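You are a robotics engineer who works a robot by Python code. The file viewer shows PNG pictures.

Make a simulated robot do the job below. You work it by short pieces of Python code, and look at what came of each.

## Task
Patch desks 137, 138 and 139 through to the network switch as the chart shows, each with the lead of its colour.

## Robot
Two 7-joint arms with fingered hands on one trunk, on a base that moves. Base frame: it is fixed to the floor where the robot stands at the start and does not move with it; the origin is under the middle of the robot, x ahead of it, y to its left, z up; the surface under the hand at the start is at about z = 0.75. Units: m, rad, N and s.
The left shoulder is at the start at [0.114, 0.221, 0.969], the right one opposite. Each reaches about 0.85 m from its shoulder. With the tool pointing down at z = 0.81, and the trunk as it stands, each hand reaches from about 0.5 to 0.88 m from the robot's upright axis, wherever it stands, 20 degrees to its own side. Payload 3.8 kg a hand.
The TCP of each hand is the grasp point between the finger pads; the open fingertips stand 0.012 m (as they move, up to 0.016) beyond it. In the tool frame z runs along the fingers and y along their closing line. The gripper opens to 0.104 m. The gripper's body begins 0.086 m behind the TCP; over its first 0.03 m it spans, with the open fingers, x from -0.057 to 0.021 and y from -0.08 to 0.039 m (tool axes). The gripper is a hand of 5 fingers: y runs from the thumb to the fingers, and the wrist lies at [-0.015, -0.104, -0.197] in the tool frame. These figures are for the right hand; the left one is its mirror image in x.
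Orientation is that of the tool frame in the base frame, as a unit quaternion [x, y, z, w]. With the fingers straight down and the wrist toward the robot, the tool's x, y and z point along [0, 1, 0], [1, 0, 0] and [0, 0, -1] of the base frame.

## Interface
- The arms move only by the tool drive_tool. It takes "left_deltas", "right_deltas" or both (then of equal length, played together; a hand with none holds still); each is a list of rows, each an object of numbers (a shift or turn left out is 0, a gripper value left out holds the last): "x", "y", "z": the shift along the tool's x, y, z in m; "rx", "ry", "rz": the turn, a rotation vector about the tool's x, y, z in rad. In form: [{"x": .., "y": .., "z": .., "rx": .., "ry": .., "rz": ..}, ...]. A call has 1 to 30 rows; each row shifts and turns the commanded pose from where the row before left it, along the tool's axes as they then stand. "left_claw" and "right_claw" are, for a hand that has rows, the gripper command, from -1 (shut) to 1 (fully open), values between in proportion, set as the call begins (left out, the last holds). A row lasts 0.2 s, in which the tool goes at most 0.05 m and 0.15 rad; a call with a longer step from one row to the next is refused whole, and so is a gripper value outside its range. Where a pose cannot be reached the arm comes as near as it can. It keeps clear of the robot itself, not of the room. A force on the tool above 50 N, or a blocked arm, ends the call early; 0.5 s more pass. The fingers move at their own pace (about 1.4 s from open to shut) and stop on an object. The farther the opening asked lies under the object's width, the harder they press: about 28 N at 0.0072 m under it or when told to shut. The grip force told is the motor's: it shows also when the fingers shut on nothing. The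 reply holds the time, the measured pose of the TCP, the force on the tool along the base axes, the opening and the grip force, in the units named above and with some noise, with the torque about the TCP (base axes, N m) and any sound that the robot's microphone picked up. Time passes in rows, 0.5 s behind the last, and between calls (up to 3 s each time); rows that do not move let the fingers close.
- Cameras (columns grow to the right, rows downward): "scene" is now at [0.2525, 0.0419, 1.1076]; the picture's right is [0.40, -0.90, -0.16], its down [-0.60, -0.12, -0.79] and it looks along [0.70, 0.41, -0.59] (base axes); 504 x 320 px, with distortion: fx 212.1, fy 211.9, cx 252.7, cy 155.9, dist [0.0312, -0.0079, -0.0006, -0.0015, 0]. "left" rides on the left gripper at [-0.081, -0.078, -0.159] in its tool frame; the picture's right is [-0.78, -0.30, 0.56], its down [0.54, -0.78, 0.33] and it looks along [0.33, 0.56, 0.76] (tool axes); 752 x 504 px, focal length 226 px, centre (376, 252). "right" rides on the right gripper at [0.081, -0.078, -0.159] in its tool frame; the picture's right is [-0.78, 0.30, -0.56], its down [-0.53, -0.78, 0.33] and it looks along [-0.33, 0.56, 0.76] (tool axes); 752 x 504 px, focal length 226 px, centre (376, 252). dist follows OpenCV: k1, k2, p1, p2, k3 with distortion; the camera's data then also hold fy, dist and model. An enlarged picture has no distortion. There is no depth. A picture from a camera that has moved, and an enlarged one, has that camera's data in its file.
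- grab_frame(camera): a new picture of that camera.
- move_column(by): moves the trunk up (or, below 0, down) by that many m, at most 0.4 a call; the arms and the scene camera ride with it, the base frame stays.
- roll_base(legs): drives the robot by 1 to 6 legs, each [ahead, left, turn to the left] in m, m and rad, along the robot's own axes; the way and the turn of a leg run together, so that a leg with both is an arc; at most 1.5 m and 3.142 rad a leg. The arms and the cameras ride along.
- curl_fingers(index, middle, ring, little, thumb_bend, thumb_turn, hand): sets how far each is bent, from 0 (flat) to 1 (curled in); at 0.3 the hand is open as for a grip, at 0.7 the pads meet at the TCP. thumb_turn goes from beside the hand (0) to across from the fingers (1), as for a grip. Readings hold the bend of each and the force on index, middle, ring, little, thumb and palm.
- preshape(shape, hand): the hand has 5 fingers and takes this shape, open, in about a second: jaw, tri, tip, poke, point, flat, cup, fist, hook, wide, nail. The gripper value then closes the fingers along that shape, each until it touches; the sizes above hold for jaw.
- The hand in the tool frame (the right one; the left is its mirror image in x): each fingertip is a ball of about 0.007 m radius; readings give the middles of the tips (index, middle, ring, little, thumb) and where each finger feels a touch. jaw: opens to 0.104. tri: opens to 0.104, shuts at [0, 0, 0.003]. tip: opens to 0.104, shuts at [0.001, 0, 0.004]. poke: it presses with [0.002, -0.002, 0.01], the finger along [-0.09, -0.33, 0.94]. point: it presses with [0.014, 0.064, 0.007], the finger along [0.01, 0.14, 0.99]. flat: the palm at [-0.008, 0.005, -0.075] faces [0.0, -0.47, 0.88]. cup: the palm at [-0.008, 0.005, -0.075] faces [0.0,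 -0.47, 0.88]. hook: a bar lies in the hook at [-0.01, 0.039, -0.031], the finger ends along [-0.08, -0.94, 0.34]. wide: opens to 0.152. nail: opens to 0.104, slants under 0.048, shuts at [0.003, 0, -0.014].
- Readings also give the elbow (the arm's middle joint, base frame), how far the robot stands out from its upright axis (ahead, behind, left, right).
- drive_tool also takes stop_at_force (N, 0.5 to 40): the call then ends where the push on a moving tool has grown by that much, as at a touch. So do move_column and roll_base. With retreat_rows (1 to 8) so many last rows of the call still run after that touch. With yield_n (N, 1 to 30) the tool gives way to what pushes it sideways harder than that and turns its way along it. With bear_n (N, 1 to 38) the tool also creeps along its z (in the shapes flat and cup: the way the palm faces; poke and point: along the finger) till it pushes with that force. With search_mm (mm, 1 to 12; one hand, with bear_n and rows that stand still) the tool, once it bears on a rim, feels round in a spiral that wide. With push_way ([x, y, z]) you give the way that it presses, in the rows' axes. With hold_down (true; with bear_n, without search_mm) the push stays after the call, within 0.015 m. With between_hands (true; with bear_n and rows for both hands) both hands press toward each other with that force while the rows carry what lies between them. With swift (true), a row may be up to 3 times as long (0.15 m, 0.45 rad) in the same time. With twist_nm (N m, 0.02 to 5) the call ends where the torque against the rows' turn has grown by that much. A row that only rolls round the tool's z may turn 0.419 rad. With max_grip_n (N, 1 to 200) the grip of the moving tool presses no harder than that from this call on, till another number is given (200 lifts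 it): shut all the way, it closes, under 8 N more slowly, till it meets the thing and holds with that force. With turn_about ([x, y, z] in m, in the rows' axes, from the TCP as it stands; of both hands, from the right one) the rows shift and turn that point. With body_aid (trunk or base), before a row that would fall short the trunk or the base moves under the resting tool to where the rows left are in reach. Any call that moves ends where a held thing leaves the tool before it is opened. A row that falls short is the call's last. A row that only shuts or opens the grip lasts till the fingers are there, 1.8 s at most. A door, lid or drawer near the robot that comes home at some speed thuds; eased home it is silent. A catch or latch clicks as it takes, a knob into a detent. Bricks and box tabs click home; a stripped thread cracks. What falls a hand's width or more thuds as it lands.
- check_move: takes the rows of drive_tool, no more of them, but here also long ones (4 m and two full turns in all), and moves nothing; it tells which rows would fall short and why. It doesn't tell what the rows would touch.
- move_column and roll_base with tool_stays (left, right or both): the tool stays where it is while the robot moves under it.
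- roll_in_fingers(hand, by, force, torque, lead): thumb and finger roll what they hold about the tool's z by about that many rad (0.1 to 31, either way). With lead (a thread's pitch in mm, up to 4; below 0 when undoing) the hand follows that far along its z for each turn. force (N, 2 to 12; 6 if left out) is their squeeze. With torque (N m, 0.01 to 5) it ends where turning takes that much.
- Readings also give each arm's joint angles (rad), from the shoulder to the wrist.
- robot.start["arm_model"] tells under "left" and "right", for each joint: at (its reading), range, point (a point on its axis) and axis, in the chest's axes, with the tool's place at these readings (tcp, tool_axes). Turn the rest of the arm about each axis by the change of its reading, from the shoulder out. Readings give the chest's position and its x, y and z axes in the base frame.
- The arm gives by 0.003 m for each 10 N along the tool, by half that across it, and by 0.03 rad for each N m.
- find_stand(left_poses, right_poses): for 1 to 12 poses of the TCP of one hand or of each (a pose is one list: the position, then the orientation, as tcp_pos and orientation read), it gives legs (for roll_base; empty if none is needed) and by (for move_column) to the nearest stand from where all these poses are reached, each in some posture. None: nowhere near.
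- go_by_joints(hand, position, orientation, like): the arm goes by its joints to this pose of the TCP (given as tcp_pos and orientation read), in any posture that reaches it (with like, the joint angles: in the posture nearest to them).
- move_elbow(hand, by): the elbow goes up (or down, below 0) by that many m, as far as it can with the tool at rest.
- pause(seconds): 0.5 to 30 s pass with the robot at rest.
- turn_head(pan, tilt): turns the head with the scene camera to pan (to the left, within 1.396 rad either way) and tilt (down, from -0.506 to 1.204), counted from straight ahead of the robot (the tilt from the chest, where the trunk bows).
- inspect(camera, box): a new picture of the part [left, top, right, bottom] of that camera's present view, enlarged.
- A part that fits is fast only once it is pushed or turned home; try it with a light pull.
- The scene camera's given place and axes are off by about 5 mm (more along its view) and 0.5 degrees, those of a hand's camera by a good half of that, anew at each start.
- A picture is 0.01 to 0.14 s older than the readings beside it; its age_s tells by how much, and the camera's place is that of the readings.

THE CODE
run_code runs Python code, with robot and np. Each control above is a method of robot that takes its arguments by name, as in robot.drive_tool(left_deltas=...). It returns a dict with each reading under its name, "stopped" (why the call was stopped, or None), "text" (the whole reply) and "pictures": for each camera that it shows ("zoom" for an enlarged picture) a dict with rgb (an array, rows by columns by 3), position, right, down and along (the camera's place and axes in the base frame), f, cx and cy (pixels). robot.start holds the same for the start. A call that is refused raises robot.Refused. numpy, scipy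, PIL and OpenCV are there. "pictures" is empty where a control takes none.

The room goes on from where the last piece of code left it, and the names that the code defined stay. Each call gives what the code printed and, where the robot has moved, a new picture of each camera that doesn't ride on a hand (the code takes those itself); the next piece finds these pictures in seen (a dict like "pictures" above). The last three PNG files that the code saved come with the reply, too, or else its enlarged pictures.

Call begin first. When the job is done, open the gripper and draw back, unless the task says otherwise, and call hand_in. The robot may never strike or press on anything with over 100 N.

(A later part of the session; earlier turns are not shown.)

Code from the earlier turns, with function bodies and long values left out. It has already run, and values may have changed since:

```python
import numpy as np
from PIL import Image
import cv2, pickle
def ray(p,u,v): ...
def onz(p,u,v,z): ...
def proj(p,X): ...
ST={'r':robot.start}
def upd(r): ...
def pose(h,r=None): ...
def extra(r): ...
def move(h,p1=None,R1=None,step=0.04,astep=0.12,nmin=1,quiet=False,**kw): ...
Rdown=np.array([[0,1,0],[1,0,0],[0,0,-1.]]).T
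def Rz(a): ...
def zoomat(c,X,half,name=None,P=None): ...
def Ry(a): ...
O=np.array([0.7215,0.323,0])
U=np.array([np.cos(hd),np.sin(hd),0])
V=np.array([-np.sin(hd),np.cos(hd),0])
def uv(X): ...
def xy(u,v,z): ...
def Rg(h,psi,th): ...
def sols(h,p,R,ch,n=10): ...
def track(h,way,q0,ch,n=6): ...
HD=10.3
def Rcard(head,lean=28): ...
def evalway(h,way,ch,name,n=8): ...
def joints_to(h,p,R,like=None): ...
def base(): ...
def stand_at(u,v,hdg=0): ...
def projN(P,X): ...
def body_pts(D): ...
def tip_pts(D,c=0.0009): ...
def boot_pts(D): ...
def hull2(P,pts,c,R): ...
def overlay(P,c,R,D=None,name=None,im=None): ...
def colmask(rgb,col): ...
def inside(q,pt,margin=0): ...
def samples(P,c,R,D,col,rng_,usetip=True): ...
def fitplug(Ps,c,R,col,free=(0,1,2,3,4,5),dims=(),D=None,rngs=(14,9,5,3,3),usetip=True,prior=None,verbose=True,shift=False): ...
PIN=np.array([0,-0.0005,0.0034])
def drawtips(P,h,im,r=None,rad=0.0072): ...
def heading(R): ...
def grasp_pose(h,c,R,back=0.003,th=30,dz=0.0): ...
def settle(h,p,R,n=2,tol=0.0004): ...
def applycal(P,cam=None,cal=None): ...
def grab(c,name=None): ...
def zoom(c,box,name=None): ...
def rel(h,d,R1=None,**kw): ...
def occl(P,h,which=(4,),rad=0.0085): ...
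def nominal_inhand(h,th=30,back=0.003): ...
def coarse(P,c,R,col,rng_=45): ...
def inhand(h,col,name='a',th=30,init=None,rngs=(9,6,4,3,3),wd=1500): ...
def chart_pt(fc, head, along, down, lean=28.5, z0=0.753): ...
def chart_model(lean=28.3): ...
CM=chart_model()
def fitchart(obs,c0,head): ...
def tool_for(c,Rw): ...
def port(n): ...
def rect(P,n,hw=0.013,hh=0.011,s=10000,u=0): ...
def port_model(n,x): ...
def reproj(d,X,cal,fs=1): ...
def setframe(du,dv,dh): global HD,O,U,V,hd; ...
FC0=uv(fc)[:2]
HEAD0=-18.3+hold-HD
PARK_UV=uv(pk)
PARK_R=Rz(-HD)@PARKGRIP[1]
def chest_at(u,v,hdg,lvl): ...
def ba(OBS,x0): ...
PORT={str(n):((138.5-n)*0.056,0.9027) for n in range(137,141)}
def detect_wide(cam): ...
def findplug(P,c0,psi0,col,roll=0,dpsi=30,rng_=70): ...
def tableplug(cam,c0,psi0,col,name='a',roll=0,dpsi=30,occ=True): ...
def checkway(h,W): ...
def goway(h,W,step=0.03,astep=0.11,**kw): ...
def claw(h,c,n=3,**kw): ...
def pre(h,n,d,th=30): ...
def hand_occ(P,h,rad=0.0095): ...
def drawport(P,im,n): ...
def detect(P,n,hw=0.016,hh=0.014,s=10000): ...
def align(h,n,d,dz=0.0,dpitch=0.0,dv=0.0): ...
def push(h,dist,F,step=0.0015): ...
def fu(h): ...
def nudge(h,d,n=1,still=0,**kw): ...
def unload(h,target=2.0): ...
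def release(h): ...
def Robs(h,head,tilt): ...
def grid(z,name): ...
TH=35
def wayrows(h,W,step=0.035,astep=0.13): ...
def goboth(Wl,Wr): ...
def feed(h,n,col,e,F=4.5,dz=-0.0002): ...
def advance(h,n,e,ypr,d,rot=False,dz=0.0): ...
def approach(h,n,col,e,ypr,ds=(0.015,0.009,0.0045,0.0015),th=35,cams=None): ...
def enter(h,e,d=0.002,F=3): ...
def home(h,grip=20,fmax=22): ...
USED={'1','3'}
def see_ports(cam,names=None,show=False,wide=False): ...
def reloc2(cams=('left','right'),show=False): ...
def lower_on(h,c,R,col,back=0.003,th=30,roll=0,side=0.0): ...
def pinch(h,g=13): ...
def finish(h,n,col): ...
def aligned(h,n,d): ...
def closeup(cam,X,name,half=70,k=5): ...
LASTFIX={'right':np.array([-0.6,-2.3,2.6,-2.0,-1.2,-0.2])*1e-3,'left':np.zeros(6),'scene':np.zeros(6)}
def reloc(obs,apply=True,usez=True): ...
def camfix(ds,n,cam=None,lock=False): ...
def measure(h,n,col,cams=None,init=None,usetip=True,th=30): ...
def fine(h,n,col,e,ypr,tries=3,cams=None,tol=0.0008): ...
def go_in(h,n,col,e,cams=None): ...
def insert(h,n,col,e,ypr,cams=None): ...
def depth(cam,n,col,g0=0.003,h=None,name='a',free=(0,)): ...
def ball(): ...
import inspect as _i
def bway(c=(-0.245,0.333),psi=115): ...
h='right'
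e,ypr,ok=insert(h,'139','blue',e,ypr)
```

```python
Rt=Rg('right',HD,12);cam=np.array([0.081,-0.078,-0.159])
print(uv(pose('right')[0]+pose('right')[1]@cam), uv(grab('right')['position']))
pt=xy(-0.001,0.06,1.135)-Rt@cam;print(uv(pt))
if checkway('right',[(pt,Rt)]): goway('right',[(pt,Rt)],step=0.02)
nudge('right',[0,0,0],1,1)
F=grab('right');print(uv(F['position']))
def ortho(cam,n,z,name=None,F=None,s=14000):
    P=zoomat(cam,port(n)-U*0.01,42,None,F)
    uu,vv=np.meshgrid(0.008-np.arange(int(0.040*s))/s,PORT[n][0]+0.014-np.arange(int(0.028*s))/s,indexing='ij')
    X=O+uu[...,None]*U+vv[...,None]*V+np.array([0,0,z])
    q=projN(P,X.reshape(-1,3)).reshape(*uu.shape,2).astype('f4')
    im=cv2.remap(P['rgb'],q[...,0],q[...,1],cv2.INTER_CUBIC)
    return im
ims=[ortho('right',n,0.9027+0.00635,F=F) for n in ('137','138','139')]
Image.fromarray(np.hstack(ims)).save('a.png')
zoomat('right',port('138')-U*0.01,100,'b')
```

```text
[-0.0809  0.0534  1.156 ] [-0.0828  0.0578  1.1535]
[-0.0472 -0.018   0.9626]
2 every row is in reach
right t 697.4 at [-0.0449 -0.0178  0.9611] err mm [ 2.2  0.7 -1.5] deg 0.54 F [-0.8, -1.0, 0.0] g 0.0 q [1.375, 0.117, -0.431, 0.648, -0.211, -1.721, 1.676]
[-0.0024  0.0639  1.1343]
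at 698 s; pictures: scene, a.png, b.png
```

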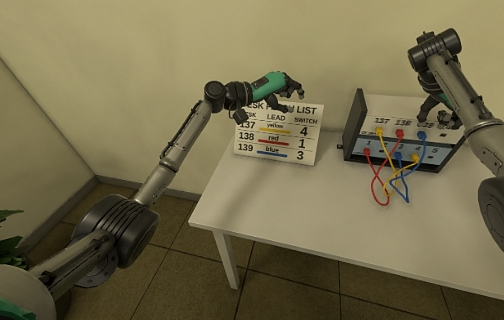

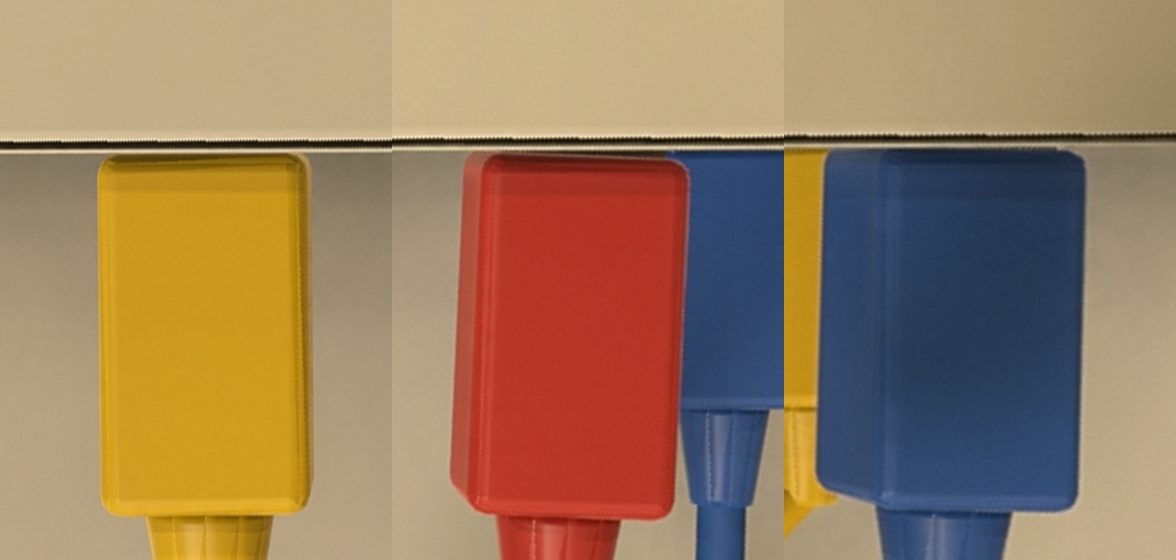

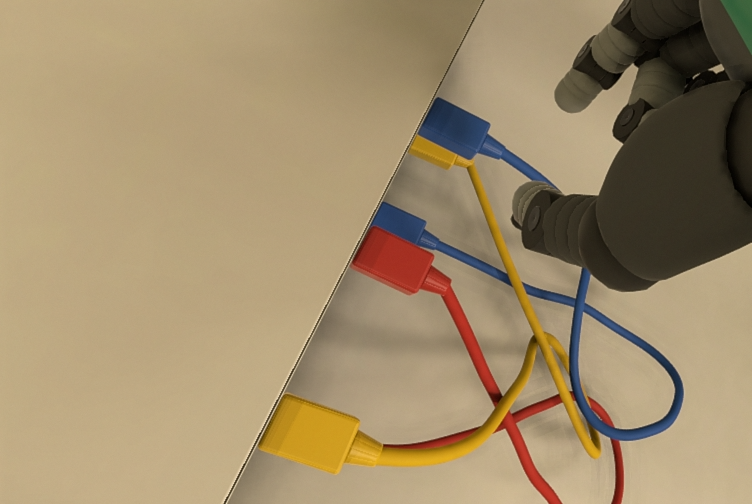

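```python
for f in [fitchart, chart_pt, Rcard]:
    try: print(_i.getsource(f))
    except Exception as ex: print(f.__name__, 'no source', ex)
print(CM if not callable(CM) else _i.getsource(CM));print(FC0,HEAD0,PARK_UV,PARK_R)
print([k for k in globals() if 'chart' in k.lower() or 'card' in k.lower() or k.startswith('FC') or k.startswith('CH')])
goway('right',[(xy(-0.10,-0.03,1.0),Rg('right',HD+10,15)),(xy(-0.20,-0.06,1.03),Rg('right',HD+45,10))])
nudge('right',[0,0,0],1,1)
Pr=grab('right','a');Pl=grab('left','b');Ps=zoomat('scene',xy(-0.12,0.05,0.82),60,'c')
```

```text
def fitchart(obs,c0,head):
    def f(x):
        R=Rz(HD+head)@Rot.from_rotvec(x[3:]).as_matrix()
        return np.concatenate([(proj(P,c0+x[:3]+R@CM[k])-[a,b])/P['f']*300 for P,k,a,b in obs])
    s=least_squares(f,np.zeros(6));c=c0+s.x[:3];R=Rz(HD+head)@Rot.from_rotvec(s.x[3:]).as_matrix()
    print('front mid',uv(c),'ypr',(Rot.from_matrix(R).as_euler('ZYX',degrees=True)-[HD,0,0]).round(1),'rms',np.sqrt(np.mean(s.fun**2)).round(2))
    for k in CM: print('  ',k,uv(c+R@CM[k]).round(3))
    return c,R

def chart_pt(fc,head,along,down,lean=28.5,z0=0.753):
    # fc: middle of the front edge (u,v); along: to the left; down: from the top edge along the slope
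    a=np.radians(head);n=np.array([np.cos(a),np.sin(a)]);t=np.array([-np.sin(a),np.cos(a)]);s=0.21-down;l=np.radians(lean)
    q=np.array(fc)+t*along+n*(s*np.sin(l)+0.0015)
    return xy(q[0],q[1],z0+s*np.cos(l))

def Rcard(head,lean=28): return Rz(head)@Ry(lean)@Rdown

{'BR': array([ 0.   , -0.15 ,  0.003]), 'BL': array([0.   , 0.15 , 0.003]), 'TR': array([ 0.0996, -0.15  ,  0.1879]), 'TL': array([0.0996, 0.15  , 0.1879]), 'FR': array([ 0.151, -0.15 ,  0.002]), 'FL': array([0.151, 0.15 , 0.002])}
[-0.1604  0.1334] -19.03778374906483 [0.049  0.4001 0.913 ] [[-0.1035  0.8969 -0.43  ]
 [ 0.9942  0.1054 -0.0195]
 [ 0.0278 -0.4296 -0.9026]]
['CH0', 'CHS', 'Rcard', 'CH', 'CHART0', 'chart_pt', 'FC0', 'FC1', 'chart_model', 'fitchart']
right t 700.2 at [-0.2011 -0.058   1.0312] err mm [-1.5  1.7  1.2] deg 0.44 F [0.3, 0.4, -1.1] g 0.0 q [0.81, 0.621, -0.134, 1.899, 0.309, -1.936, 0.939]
at 701 s; pictures: scene, a.png, b.png, c.png
```

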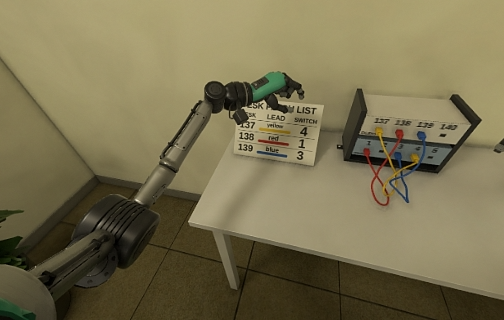

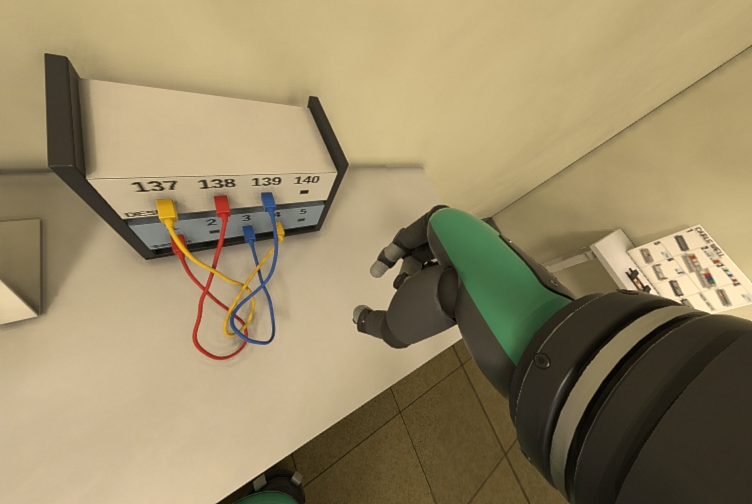

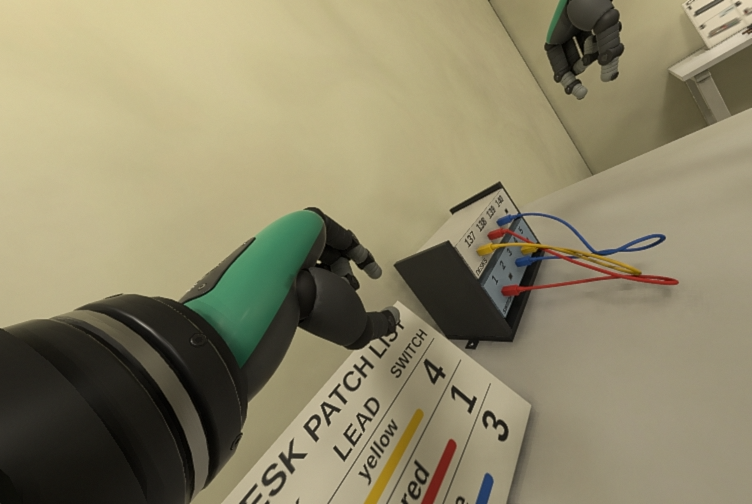

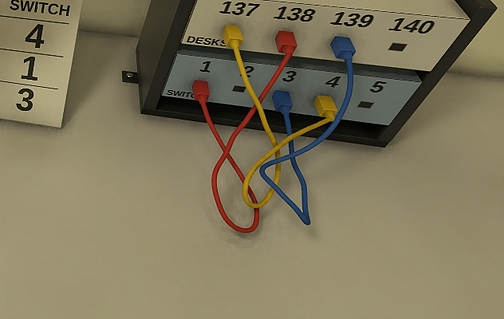

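```python
from scipy import ndimage as ndi
def cables(cams=('left','right','scene'),ctr=(-0.12,0.04,0.82),halves=(75,95,55)):
    Ps=[zoomat(c_,xy(*ctr),hf) for c_,hf in zip(cams,halves)]
    g=np.stack(np.meshgrid(np.arange(-0.28,-0.02,0.002),np.arange(-0.12,0.2,0.002),np.arange(0.75,0.94,0.002),indexing='ij'),-1).reshape(-1,3)
    X=O+g[:,:1]*U+g[:,1:2]*V+np.c_[np.zeros((len(g),2)),g[:,2]]
    out={}
    qs=[projN(P,X) for P in Ps]
    for col in ('red','yellow','blue'):
        tot=np.zeros(len(g))
        for P,q in zip(Ps,qs):
            m=colmask(P['rgb'],col)>0.5;D=ndi.distance_transform_edt(~m);H,W=m.shape
            ok=(q[:,0]>=0)&(q[:,0]<W-1)&(q[:,1]>=0)&(q[:,1]<H-1);d=np.full(len(g),99.)
            d[ok]=D[q[ok,1].round().astype(int),q[ok,0].round().astype(int)]
            d=d/P['f']*((X-P['position'])@P['along']);tot=np.maximum(tot,d)
        out[col]=g[tot<0.0028]
    return out,Ps
CB,Ps=cables()
for P,nm in zip(Ps[:2],'bc'): Image.fromarray(P['rgb']).save(nm+'.png')
def plan_plot(CB,poses,name='a'):
    im=np.full((560,1240,3),255,np.uint8);s=1300
    def T(u,v): return (int((0.36-v)*s),int((0.06-u)*s))
    def S(u,z): return (int(1240-(0.06-u)*s*1.0-20),int((1.0-z)*s*1.6))
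    for u in np.arange(-0.35,0.06,0.05): cv2.line(im,T(u,0.36),T(u,-0.15),(225,225,225));cv2.line(im,S(u,1.0),S(u,0.75),(225,225,225));cv2.putText(im,'%.2f'%u,T(u,0.36),0,0.4,(0,0,0));cv2.putText(im,'%.2f'%u,S(u,0.735),0,0.4,(0,0,0))
    for v in np.arange(-0.15,0.36,0.05): cv2.line(im,T(0.06,v),T(-0.35,v),(225,225,225));cv2.putText(im,'%.2f'%v,T(-0.36,v),0,0.4,(0,0,0))
    for z in np.arange(0.75,1.0,0.05): cv2.line(im,S(-0.35,z),S(0.05,z),(225,225,225));cv2.putText(im,'%.2f'%z,S(0.02,z),0,0.4,(0,0,0))
    cv2.rectangle(im,T(0.06,0.142),T(-0.0,-0.142),(80,80,80),2)
    for col,rgb in (('red',(220,0,0)),('yellow',(220,170,0)),('blue',(0,60,220))):
        for u,v,z in CB[col]: cv2.circle(im,T(u,v),1,rgb,-1);cv2.circle(im,S(u,z),1,rgb,-1)
    for (fc,hd_),rgb in zip(poses,[(0,0,0),(0,160,0),(200,0,200),(0,160,200)]):
        Pn={k:np.r_[fc,0.75]+Rz(hd_)@CM[k] for k in CM}
        for a,b in (('BR','BL'),('TR','TL'),('FR','FL'),('BR','FR'),('BL','FL')): cv2.line(im,T(*Pn[a][:2]),T(*Pn[b][:2]),rgb,1)
        for vv in (0.0,0.09):
            pts=[]
            for a,b in (('FR','FL'),('BR','BL'),('TR','TL')):
                t=(vv-Pn[a][1])/(Pn[b][1]-Pn[a][1]);pts.append(Pn[a]+t*(Pn[b]-Pn[a]))
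            for a,b in zip(pts[:-1],pts[1:]): cv2.line(im,S(a[0],a[2]),S(b[0],b[2]),rgb,1)
    Image.fromarray(im).save(name+'.png')
plan_plot(CB,[(FC0,HEAD0),((-0.195,0.15),-30)])
```

```text
at 701 s; pictures: b.png, c.png, a.png
```

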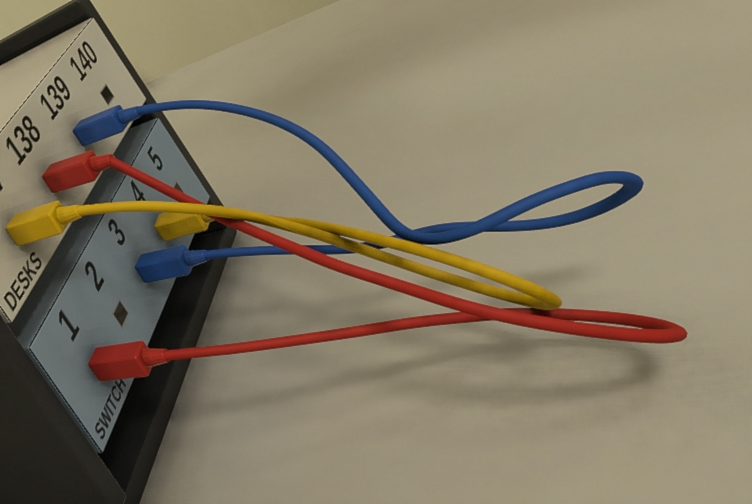

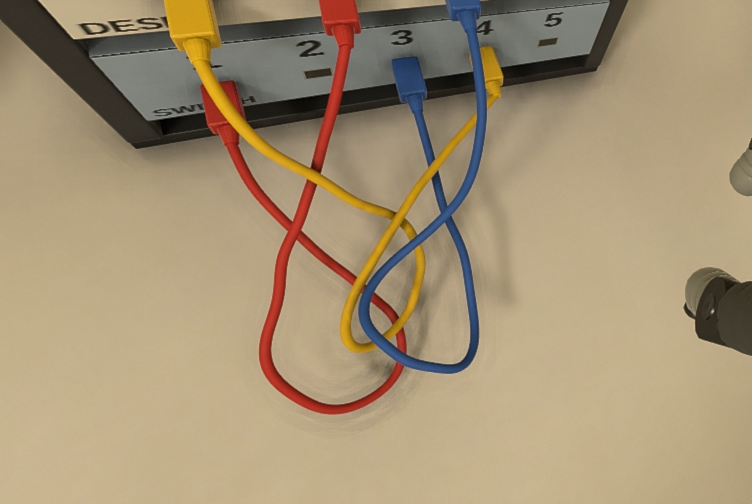

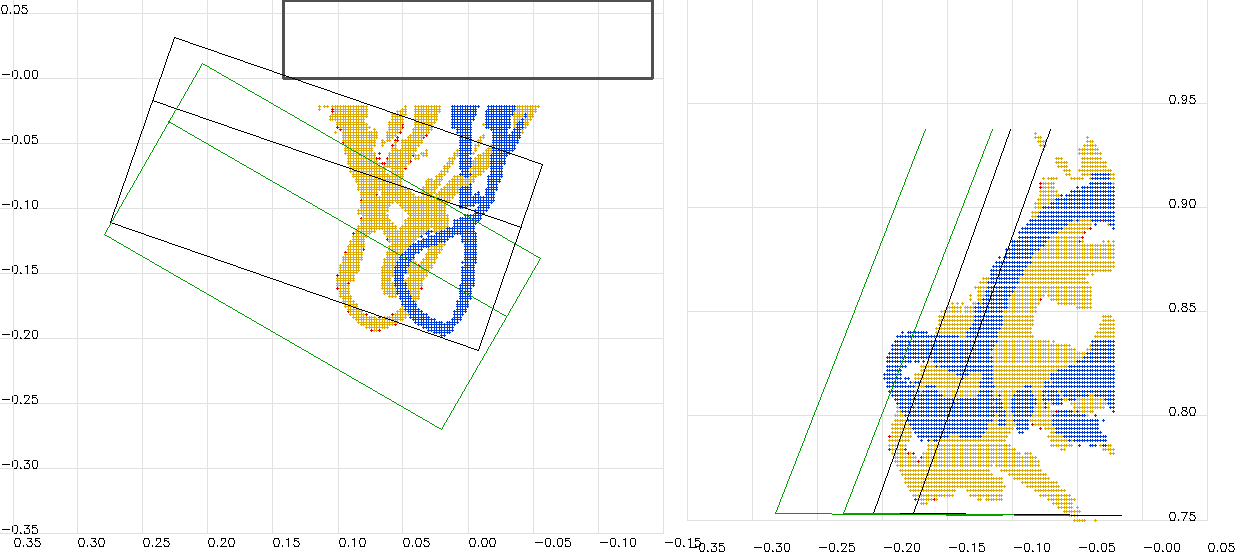

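```python
W=[(xy(-0.14,0.03,1.06),Rg('right',HD+70,15)),(xy(-0.07,0.10,1.06),Rg('right',HD+85,25))]
if checkway('right',W): goway('right',W)
nudge('right',[0,0,0],1,1)
Pr=grab('right','a');print(uv(Pr['position']))
Pz=zoomat('right',xy(0.03,0.27,0.82),90,'b')
Pc=zoomat('scene',xy(0.0,0.38,0.84),60,'c')
```

```text
5 every row is in reach
right t 702.9 at [-0.0695  0.0996  1.0581] err mm [ 0.6 -0.3 -1.9] deg 0.3 F [0.7, 0.2, 0.1] g 0.2 q [1.171, 0.321, -0.236, 1.288, 0.649, -1.52, 0.463]
[-0.1518  0.1104  1.2364]
at 703 s; pictures: scene, a.png, b.png, c.png
```

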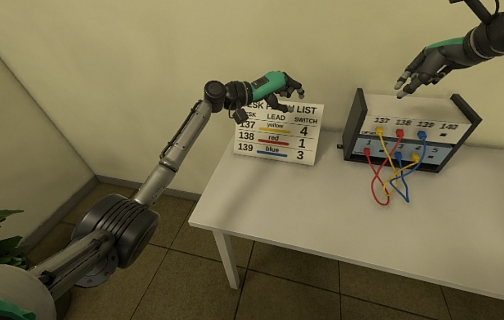

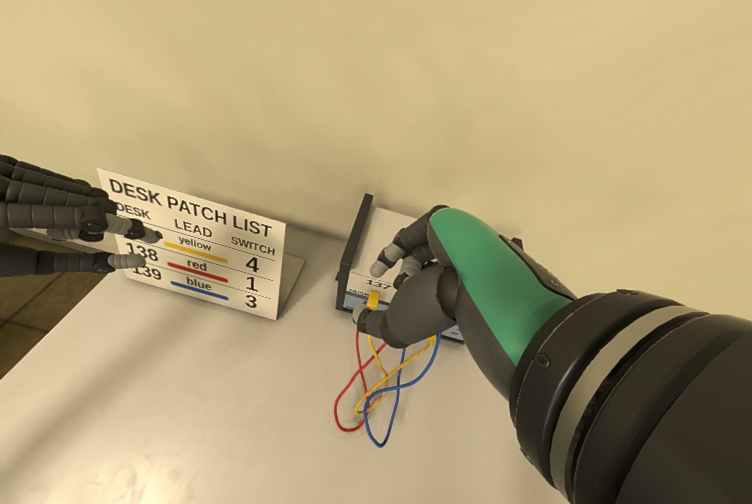

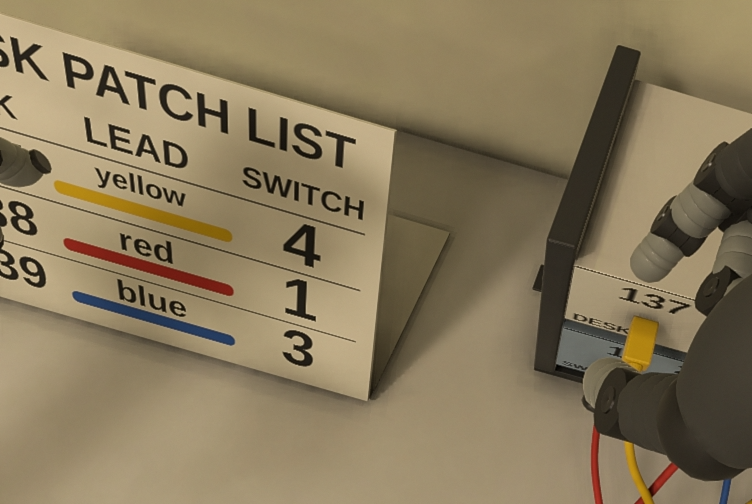

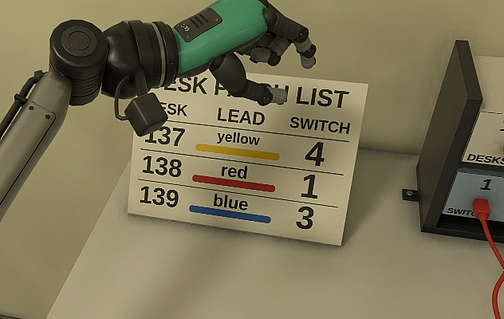

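```python
def nt(hd_): a=np.radians(hd_);return np.array([np.cos(a),np.sin(a)]),np.array([-np.sin(a),np.cos(a)])
n0,t0=nt(HEAD0);CEN0=np.array(FC0)+0.075*n0
HEADF=-27.0;nf,tf=nt(HEADF);CENF=CEN0-0.033*n0;FCF=CENF-0.075*nf;print(FCF,np.linalg.norm(FCF-FC0))
def grip_for(fc,hd_,dz=0.0):
    Rc=Rcard(HD+hd_,26);return chart_pt(fc,hd_,0,0.028)-Rc@PIN+[0,0,dz],Rc
def cway(fc=(-0.045,0.40),hd_=0):
    return [grip_for(fc,hd_,0.08),grip_for(fc,hd_),grip_for(fc,hd_,0.02),grip_for((-0.18,0.40),-8,0.02),grip_for((-0.295,0.35),-20,0.02),grip_for(FCF-0.13*nf,HEADF,0.02),grip_for(FCF,HEADF,0.0),grip_for(FCF,HEADF,0.08)]
for st,lv in [((-0.62,0.13),1.25),((-0.66,0.13),1.25),((-0.70,0.13),1.25),((-0.66,0.13),1.5),((-0.66,0.2),1.5),((-0.62,0.05),1.5),((-0.64,0.13),2)]:
    ch=chest_at(*st,0,lv);W=cway();print(st,lv)
    for q,mg,el in sols('left',*W[0],ch,5)[:2]:
        w,e,o=track('left',W,q,ch,n=4);print('   ',q.round(2),round(w,2),round(e,4),[float(x[1]) for x in o])
print(ST['r']['left_joint angles'])
```

```text
[-0.1875  0.1538] 0.03390773249944323
(-0.62, 0.13) 1.25
    [ 1.7   0.34 -1.03  0.52  1.06 -1.62  0.11] 0.4 0.0 [0.52, 0.5, 0.43, 0.4, 0.47, 0.58, 0.47]
    [ 1.69 -0.13  1.    0.52 -0.99 -1.63 -0.31] 0.0 0.1504 [0.24, 0.25, 0.0, 0.0, 0.0, 0.0, 0.03]
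(-0.66, 0.13) 1.25
(-0.7, 0.13) 1.25
(-0.66, 0.13) 1.5
(-0.66, 0.2) 1.5
(-0.62, 0.05) 1.5
(-0.64, 0.13) 2
[0.89, 0.278, -0.335, 1.251, 1.566, -0.846, -1.009]
at 703 s; pictures: none, as the robot has not moved
```

```python
Wr=[(xy(-0.16,0.02,1.07),Rg('right',HD+80,10)),(xy(-0.26,-0.03,1.05),Rz(HD+10)@Ry(-15)@Rdown)]
Wl=[(xy(-0.14,0.42,1.06),Robs('left',-30,25)),(xy(-0.20,0.50,1.06),Rz(HD)@Rdown)]
if checkway('right',Wr): goway('right',Wr)
if checkway('left',Wl): goway('left',Wl)
upd(robot.preshape(shape='tri',hand='left'));claw('left',-0.25,4)
r=stand_at(-0.605,0.15)
print(r['text'])
grab('left','a');grab('right','b')
```

```text
6 every row is in reach
right t 705.9 at [-0.2608 -0.0315  1.0505] err mm [-0.4 -1.6  0.5] deg 0.23 F [0.2, 0.0, 0.7] g 0.1 q [0.433, 0.717, 0.262, 2.213, 0.864, -1.588, 0.14]
7 every row is in reach
left t 708.9 at [-0.1995  0.4998  1.0588] err mm [ 0.5 -0.1 -1.2] deg 0.34 F [0.2, 0.0, -0.4] g 0.1 q [1.087, 0.644, -0.478, 1.871, 0.733, -1.803, 0.571]
base [0.0937 0.349  0.232 ] [-0.6068  0.1495  0.    ] None
time: 714.2
left_tcp_pos: [0.5887, 0.6829, 1.0582]
left_orientation: [0.624, 0.782, -0.001, 0.002]
left_wrist_force: [0.6, -1.1, 0.7]
left_moment: [0.04, 0.04, -0.04]
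left_width: 0.0375
left_gripper_force: 0.0
left_shape: tri
left_bend: [0.55, 0.55, 0.95, 0.96, 0.56, 1.0]
left_finger forces: [0.0, 0.0, 0.1, 0.0, 0.0, 0.0]
left_fingertips: [[-0.0092, 0.0259, 0.0045], [0.0089, 0.0256, 0.0041], [0.0251, -0.0064, -0.0542], [0.0362, -0.0075, -0.0612], [-0.0007, -0.0277, 0.0028]]
left_joint angles: [1.086, 0.644, -0.475, 1.869, 0.737, -1.801, 0.569]
left_elbow: [0.255, 0.7825, 1.0428]
right_tcp_pos: [0.6459, 0.153, 1.0501]
right_orientation: [0.548, 0.826, 0.109, 0.073]
right_wrist_force: [0.9, 0.2, -0.2]
right_moment: [-0.01, 0.0, 0.0]
right_width: 0.029
right_gripper_force: 0.0
right_shape: tip
right_bend: [0.58, 0.93, 0.95, 0.96, 0.59, 1.0]
right_finger forces: [0.0, 0.0, 0.0, 0.1, 0.0, 0.1]
right_fingertips: [[0.0001, 0.0206, 0.0042], [-0.0086, -0.0038, -0.0475], [-0.0246, -0.007, -0.0557], [-0.0355, -0.008, -0.0623], [0.0001, -0.0218, 0.0023]]
right_joint angles: [0.435, 0.719, 0.26, 2.215, 0.864, -1.592, 0.141]
right_elbow: [0.3255, -0.0255, 0.9694]
trunk travel left (down, up): [-0.236, 0.22]
robot x, y, heading: [0.0937, 0.349, 0.232]
stands out: [0.62, 0.379, 0.464, 0.494]
chest position: [0.102, 0.3515, 1.1644]
chest axes: [[0.9648, 0.2293, -0.1286], [-0.2311, 0.9729, 0.0008], [0.1253, 0.029, 0.9917]]
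head pan, tilt: [0.251, 0.62]
at 714 s; pictures: scene, a.png, b.png
```

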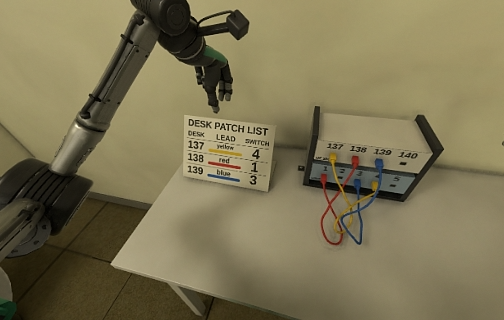

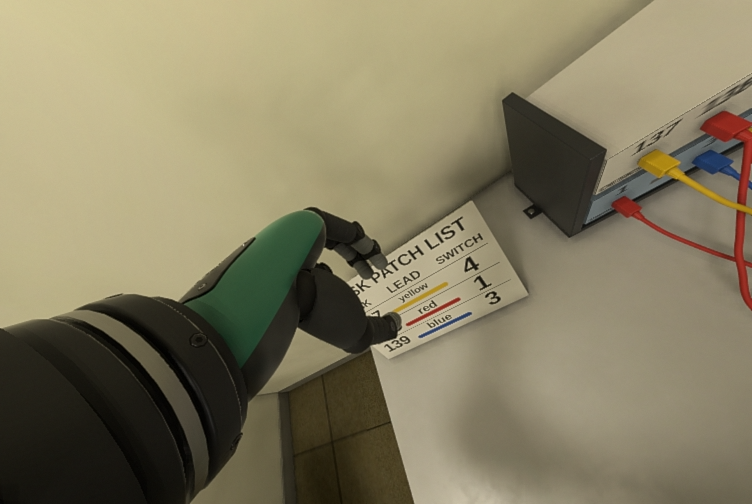

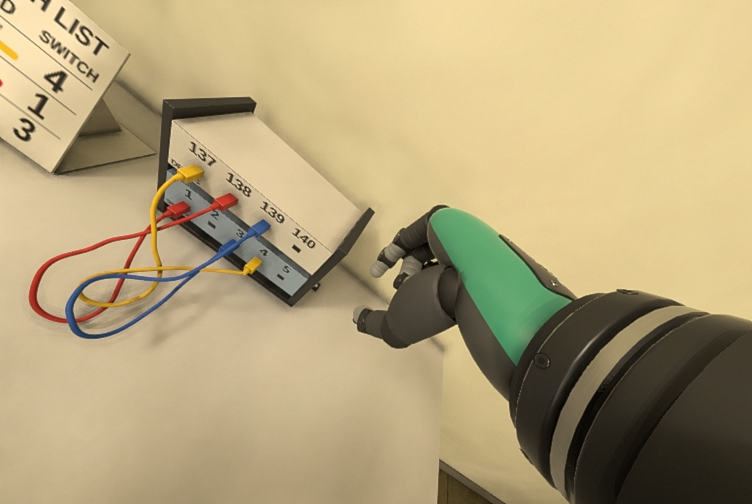

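```python
obs=[see_ports(c_,wide=True,show=True) for c_ in ('right','scene','left')]
y=reloc(obs,apply=False)
Ps=zoomat('scene',xy(0.0,0.40,0.84),55,'a');Pl=zoomat('left',xy(0.0,0.33,0.84),110,'b');Pr=zoomat('right',xy(0.02,0.27,0.82),110,'c')
for P in (Ps,Pl,Pr): print({k:proj(P,xy(-0.045,0.40,0.75)+Rz(HD)@CM[k]).round(0).tolist() for k in CM})
```

```text
right 140 [0.  1.4 0.1] [13.03  8.92] 0.94
right 2 [ 0.   2.7 -1.1] [13.16  8.98] 0.96
right 5 [0.  1.5 0. ] [13.03  8.9 ] 0.97
scene 140 [-0.   3.7  3.6] [12.93  9.13] 0.93
scene 2 [0.  2.4 2.5] [12.94  9.  ] 0.96
scene 5 [-0.   3.4  4.4] [12.89  8.94] 0.96
reloc du,dv mm [0.27 1.73] dh deg 0.5 per view [-1.5 -0.6  1.   1.5  0.6  1.3] rms 0.18 n [3, 3]
{'BR': [376.0, 266.0], 'BL': [131.0, 220.0], 'TR': [399.0, 76.0], 'TL': [132.0, 44.0], 'FR': [400.0, 175.0], 'FL': [184.0, 141.0]}
{'BR': [533.0, 279.0], 'BL': [216.0, 429.0], 'TR': [407.0, 67.0], 'TL': [53.0, 302.0], 'FR': [423.0, 135.0], 'FL': [172.0, 288.0]}
{'BR': [138.0, 376.0], 'BL': [-420.0, -20.0], 'TR': [304.0, 102.0], 'TL': [-285.0, -406.0], 'FR': [373.0, 328.0], 'FL': [15.0, 43.0]}
at 714 s; pictures: a.png, b.png, c.png
```

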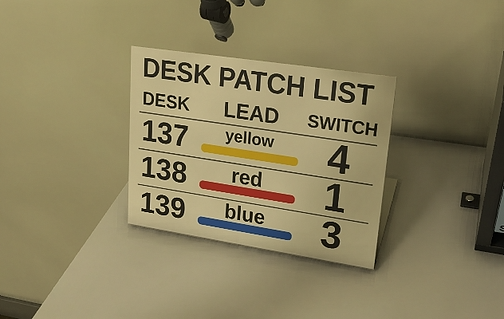

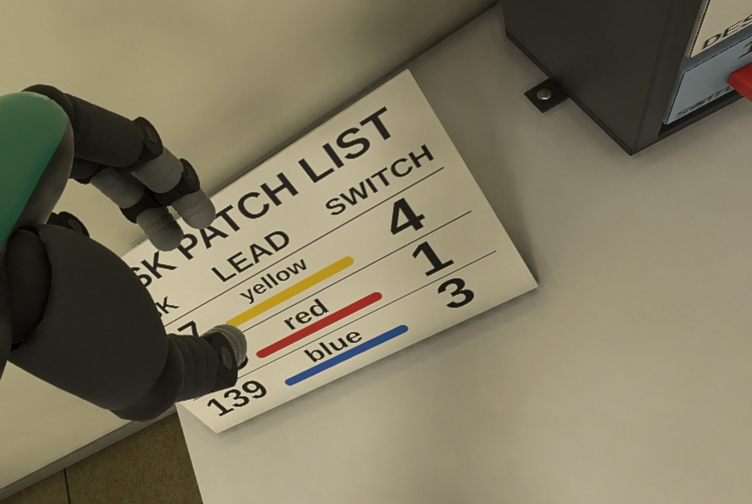

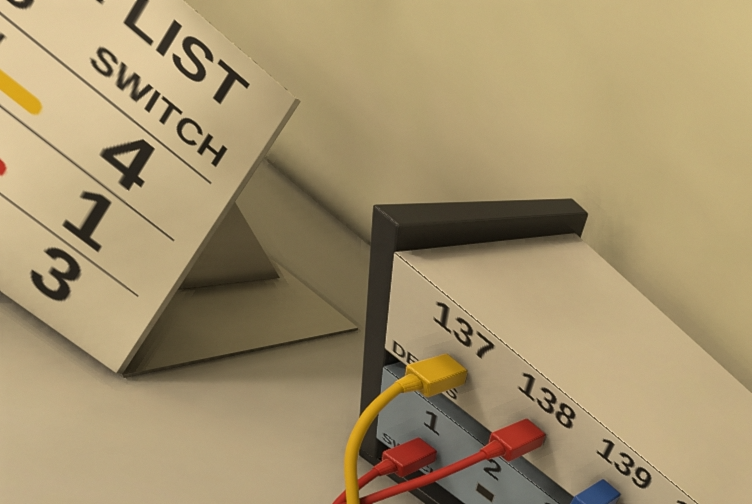

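```python
setframe(*y[:3])
obs=[(Ps,'BR',374,269),(Ps,'BL',128,223),(Ps,'TR',396,76),(Ps,'TL',131,46),(Ps,'FR',397,179),(Pl,'BR',538,286),(Pl,'BL',217,433),(Pl,'TR',408,68),(Pr,'BR',121,374),(Pr,'TR',295,96),(Pr,'FR',358,328)]
cC,RC=fitchart(obs,xy(-0.045,0.40,0.75),0)
g1=onz(Pr,279,277,0.753);print('gusset rear',RC.T@(g1-cC))
o_,d_=ray(Pr,236,203);yy=(RC.T@(g1-cC))[1];oo=RC.T@(o_-cC);dd=RC.T@d_;print('gusset edge pt',oo+dd*(yy-oo[1])/dd[1])
print('cheek corner',uv(onz(Pl,632,154,0.75)),'tab',uv(onz(Pl,524,93,0.752)),uv(onz(Pl,543,112,0.752)))
```

```text
front mid [-0.0487  0.3994  0.7533] ypr [-0.7  1.3 -0.4] rms 1.05
   BR [-0.051  0.249  0.757]
   BL [-0.047  0.549  0.755]
   TR [0.053 0.249 0.94 ]
   TL [0.057 0.549 0.938]
   FR [0.1   0.247 0.753]
   FL [0.104 0.547 0.751]
gusset rear [ 0.138  -0.0875  0.0023]
gusset edge pt [ 0.1131 -0.0875  0.0684]
cheek corner [0.0049 0.1418 0.75  ] tab [0.0916 0.1647 0.752 ] [0.0682 0.1646 0.752 ]
at 714 s; pictures: none, as the robot has not moved
```

```python
h='left'
HEADF=-27.0;nf,tf=nt(HEADF);CENF=CEN0+np.array([-0.023,0.021]);FCF=CENF-0.075*nf;print(FCF,np.linalg.norm(FCF-FC0))
fcp=(-0.0475,0.3994);hp=-0.7
pc,Rc=grip_for(fcp,hp);nrm=Rc[:,1]
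W=[(xy(-0.02,0.39,1.04),Rcard(HD+hp,15)),(pc-Rc[:,2]*0.075,Rc)]
Wall=W+[(pc,Rc),grip_for(fcp,hp,0.02),grip_for((-0.13,0.37),-15,0.02),grip_for(FCF+0.15*tf-0.025*nf,HEADF,0.01),grip_for(FCF-0.025*nf,HEADF),grip_for(FCF,HEADF),grip_for(FCF,HEADF,0.08)]
print([uv(w[0]).round(3) for w in Wall])
if checkway(h,Wall):
    goway(h,W);nudge(h,[0,0,0],1,1)
    Pl=zoomat('left',pc,130,'a');Ps=zoomat('scene',pc,50,'b');Pr=zoomat('right',pc,70,'c')
```

```text
[-0.1793  0.164 ] 0.03596797875462476
[array([-0.02,  0.39,  1.04]), array([0.076, 0.398, 0.983]), array([0.043, 0.398, 0.916]), array([0.043, 0.398, 0.936]), array([-0.043,  0.347,  0.936]), array([-0.053,  0.268,  0.926]), array([-0.121,  0.134,  0.916]), array([-0.099,  0.123,  0.916]), array([-0.099,  0.123,  0.996])]
17 left hand would fall short: row 4 (row 4: the arm is stretched; short by 0.004 m and 0.0 rad; another posture of the arm reaches the last pose; with body_aid the robot looks for a place from which the rows are in reach)
at 714 s; pictures: scene
```

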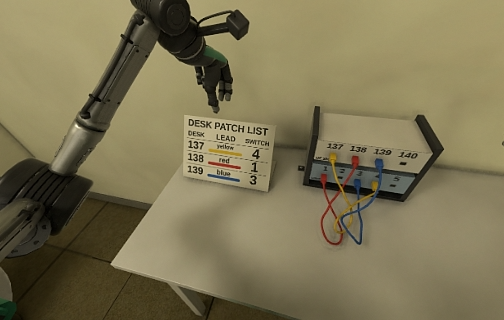

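```python
r=upd(robot.roll_base(legs=[[0.02,0,0]]));extra(r);print(uv([*base()[:2],0]))
W=[(xy(-0.01,0.39,1.03),Rcard(HD+hp,15)),(pc-Rc[:,2]*0.065,Rc)]
Wall=W+Wall[2:]
if checkway(h,Wall):
    goway(h,W);nudge(h,[0,0,0],1,1)
    Pl=zoomat('left',pc,130,'a');Ps=zoomat('scene',pc,50,'b');Pr=zoomat('right',pc,70,'c')
    for P in (Pl,Ps,Pr): print({k:proj(P,cC+RC@CM[k]).round(0).tolist() for k in CM})
```

```text
[-0.5824  0.1543  0.    ]
17 every row is in reach
left t 717.9 at [0.0712 0.3967 0.9761] err mm [ 0.2 -1.2  1.9] deg 0.38 F [-0.4, 0.1, 0.0] g 0.1 q [1.482, 0.291, -0.668, 0.684, 0.721, -1.684, 0.143]
{'BR': [660.0, 215.0], 'BL': [337.0, 364.0], 'TR': [662.0, 68.0], 'TL': [160.0, 354.0], 'FR': [538.0, 51.0], 'FL': [263.0, 227.0]}
{'BR': [386.0, 367.0], 'BL': [110.0, 313.0], 'TR': [412.0, 151.0], 'TL': [113.0, 114.0], 'FR': [415.0, 263.0], 'FL': [172.0, 224.0]}
{'BR': [119.0, 636.0], 'BL': [-844.0, -31.0], 'TR': [403.0, 180.0], 'TL': [-600.0, -672.0], 'FR': [536.0, 561.0], 'FL': [-59.0, 95.0]}
at 718 s; pictures: scene, a.png, b.png, c.png
```

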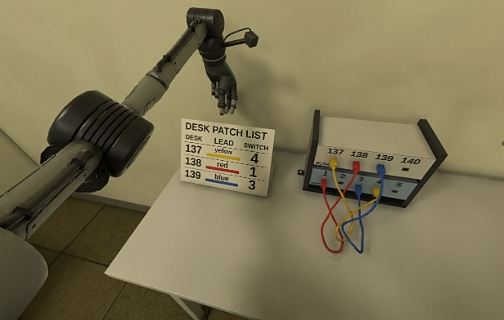

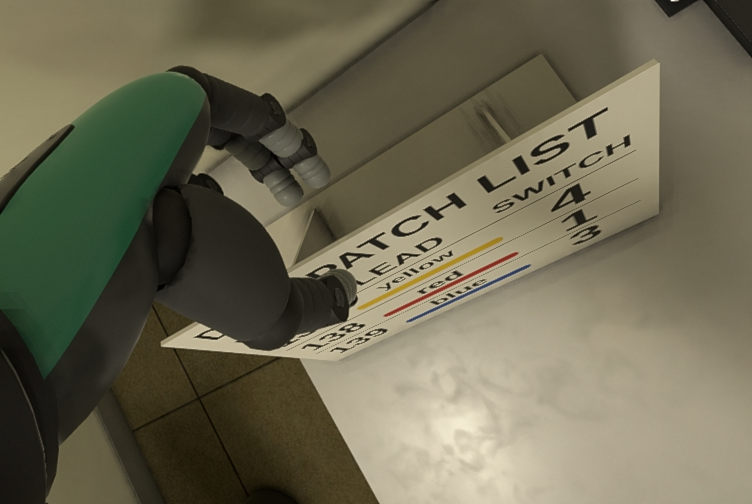

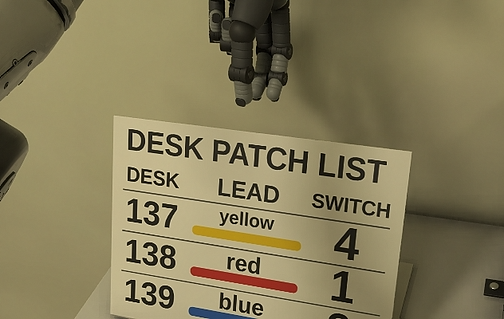

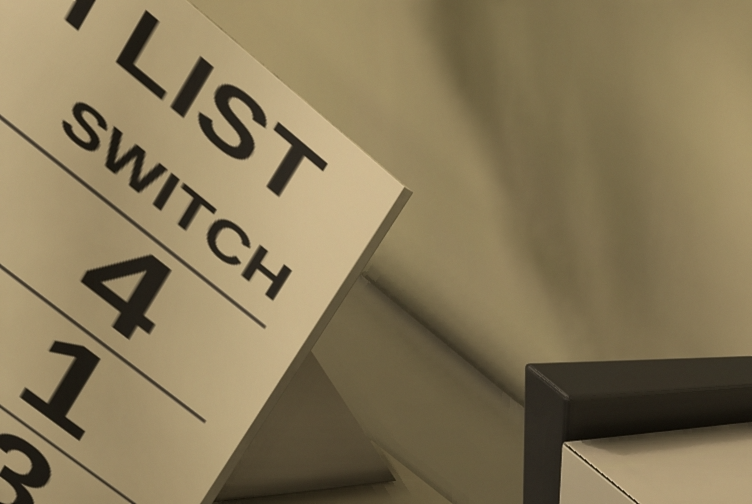

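```python
r=move(h,pc+nrm*0.002,Rc,step=0.005,stop_at_force=3)
r=nudge(h,[0,0,0],1,1);print(r['left_finger forces'],r['left_wrist_force'])
Pl=zoomat('left',pc,130,'a');Ps=zoomat('scene',pc,50,'b');Pr=zoomat('right',pc,70,'c')
```

```text
>> left joints allow a turn about the tool's z of: [0.698, -1.047]
left t 721.6 p [0.6694 0.7381 0.9149] F [0.7, -0.7, 0.4] M [0.05, -0.02, -0.01] w 0.0378 g 0.1 stop: None
   err mm [-0.9176  1.1028 -0.0047] deg 0.11
[0.0, 0.0, 0.1, 0.1, 0.0, 0.1] [-0.4, 1.3, -0.1]
at 722 s; pictures: scene, a.png, b.png, c.png
```

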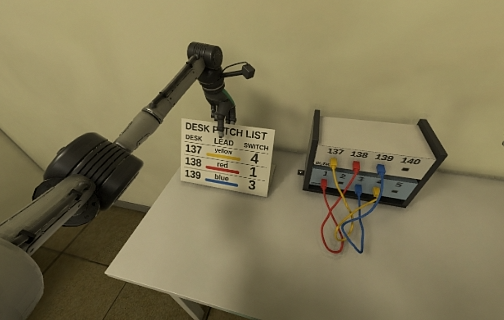

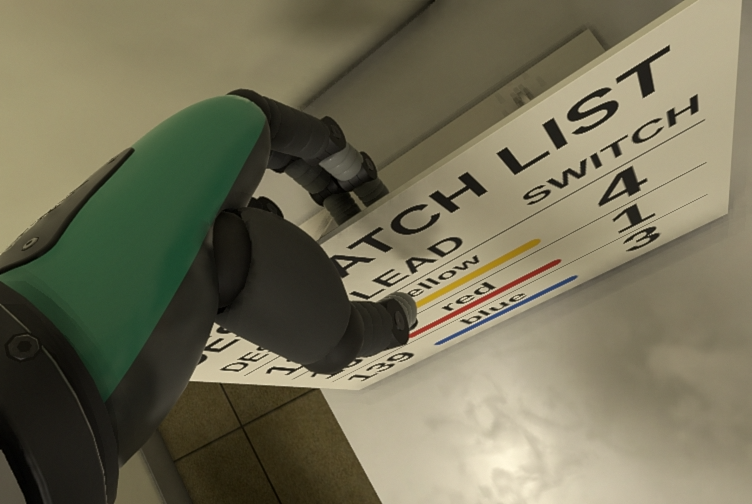

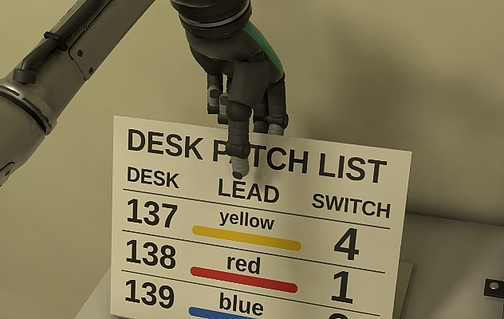

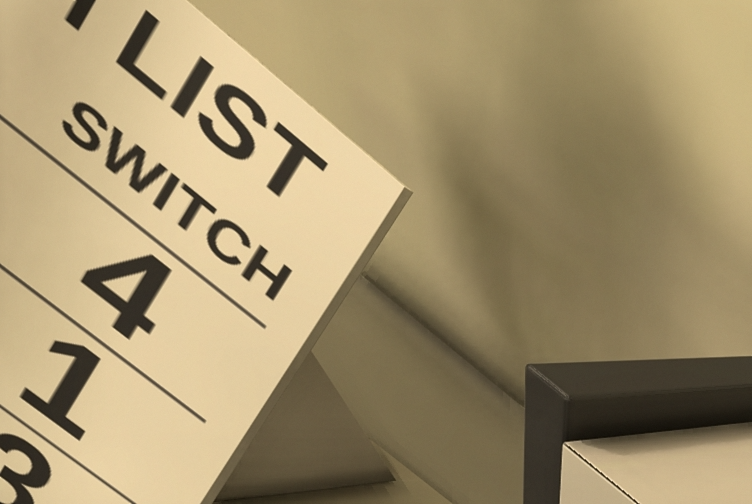

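```python
Rk=Rz(HD+hp)@PARK_R
move(h,pc+Rc@PIN-Rk@PIN,Rk,quiet=True)
r=claw(h,-1,7,max_grip_n=200);print(r['left_gripper_force'],r['left_width'],r['left_finger forces'],r['left_wrist_force'])
if r['left_finger forces'][4]>5:
    r=nudge(h,[0,0,0.015],3,2);print(r['left_gripper_force'],r['left_width'],r['left_finger forces'],r['left_wrist_force'])
Ps=zoomat('scene',xy(0.0,0.40,0.85),60,'a');Pl=zoomat('left',xy(0,0.33,0.86),170,'b');Pr=zoomat('right',xy(0.02,0.27,0.83),110,'c')
```

```text
27.9 0.0 [15.7, 11.8, 0.1, 0.0, 26.9, 0.0] [0.6, 0.8, 0.5]
28.4 0.0 [15.5, 11.8, 0.0, 0.0, 26.8, 0.1] [-0.3, 0.0, -2.0]
at 728 s; pictures: scene, a.png, b.png, c.png
```

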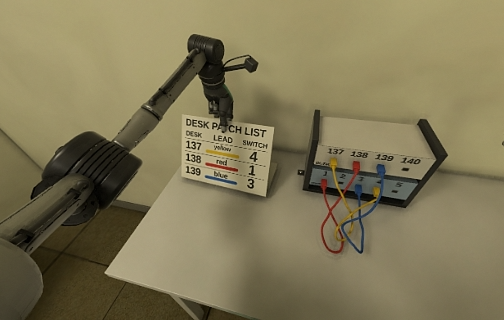

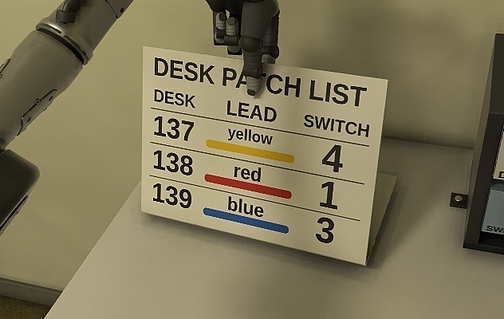

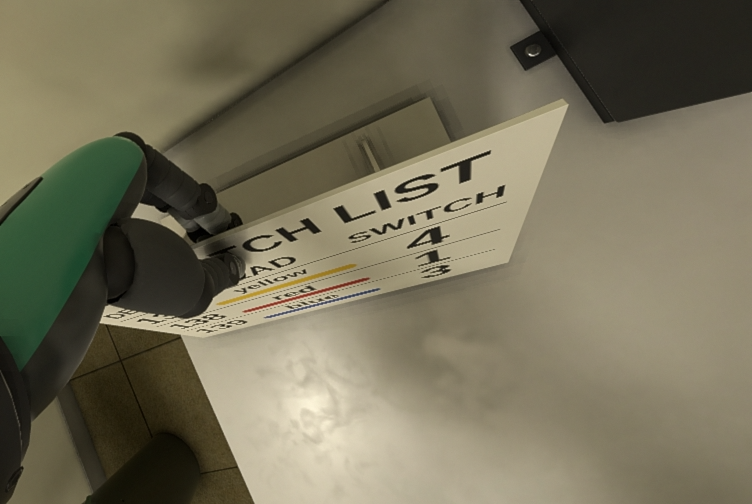

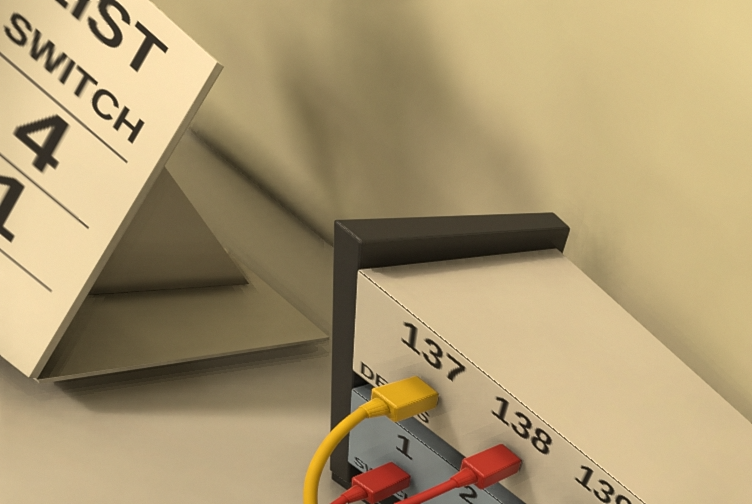

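```python
obs=[(Ps,'BR',365,264),(Ps,'BL',141,211),(Ps,'TR',388,79),(Ps,'TL',144,46),(Ps,'FR',396,176),(Pl,'BR',508,263),(Pl,'BL',205,337),(Pl,'TR',568,104),(Pl,'FR',430,97),(Pr,'BR',34,376),(Pr,'TR',217,60),(Pr,'FR',328,338)]
cC,RC=fitchart(obs,xy(-0.047,0.40,0.765),0)
p,Q=pose(h);CIN=(Q.T@(cC-p),Q.T@RC)
def hand_for(fc,hd_,dz):
    Rw=Rz(HD+hd_)@RLEV;Qn=Rw@CIN[1].T
    return xy(fc[0],fc[1],ZF+dz)-Qn@CIN[0],Qn
print(uv(p))
```

```text
front mid [-0.0486  0.4004  0.7655] ypr [-5.4  0.5 -2.4] rms 1.49
   BR [-0.063  0.251  0.775]
   BL [-0.034  0.55   0.762]
   TR [0.039 0.249 0.959]
   TL [0.067 0.548 0.946]
   FR [0.088 0.237 0.772]
   FL [0.116 0.535 0.76 ]
[0.0438 0.3996 0.9297]
at 728 s; pictures: none, as the robot has not moved
```

```python
RLEV=Ry(0.8);ZF=0.752
W=[hand_for((-0.06,0.40),-6,0.014),hand_for((-0.13,0.39),-15,0.014),hand_for(FCF+0.17*tf-0.03*nf,HEADF,0.008)]
Wrest=[hand_for(FCF-0.03*nf,HEADF,0.002),hand_for(FCF,HEADF,0.0)]
if checkway(h,W+Wrest):
    goway(h,W,step=0.015,astep=0.05);r=nudge(h,[0,0,0],1,1);print(r['left_finger forces'],r['left_wrist_force'])
def chart_views(hs=(70,170,110)):
    p,Q=pose('left');c=p+Q@CIN[0];R=Q@CIN[1];m=c+R@np.array([0.06,0,0.08])
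    Ps=zoomat('scene',m,hs[0],'a');Pl=zoomat('left',m+R@np.array([0,-0.08,0]),hs[1],'b');Pr=zoomat('right',m+R@np.array([0,-0.13,0]),hs[2],'c')
    for P in (Ps,Pl,Pr): print({k:proj(P,c+R@CM[k]).round(0).tolist() for k in CM})
    return Ps,Pl,Pr,c,R
Ps,Pl,Pr,c_,R_=chart_views()
```

```text
9 every row is in reach
left t 731.0 at [-0.0463  0.2863  0.925 ] err mm [-0.4 -1.7  1.1] deg 0.27 F [0.1, 0.0, -1.7] g 28.2 q [1.093, 0.401, -0.726, 1.527, 0.768, -1.866, 0.374]
[16.0, 11.3, 0.0, 0.0, 26.7, 0.0] [-0.3, 0.5, -1.5]
{'BR': [320.0, 306.0], 'BL': [148.0, 170.0], 'TR': [391.0, 139.0], 'TL': [183.0, 29.0], 'FR': [390.0, 218.0], 'FL': [223.0, 114.0]}
{'BR': [498.0, 280.0], 'BL': [189.0, 354.0], 'TR': [560.0, 121.0], 'TL': [14.0, 329.0], 'FR': [416.0, 110.0], 'FL': [147.0, 233.0]}
{'BR': [-324.0, 422.0], 'BL': [-403.0, -75.0], 'TR': [-7.0, 86.0], 'TL': [-168.0, -391.0], 'FR': [248.0, 367.0], 'FL': [114.0, 36.0]}
at 732 s; pictures: scene, a.png, b.png, c.png
```

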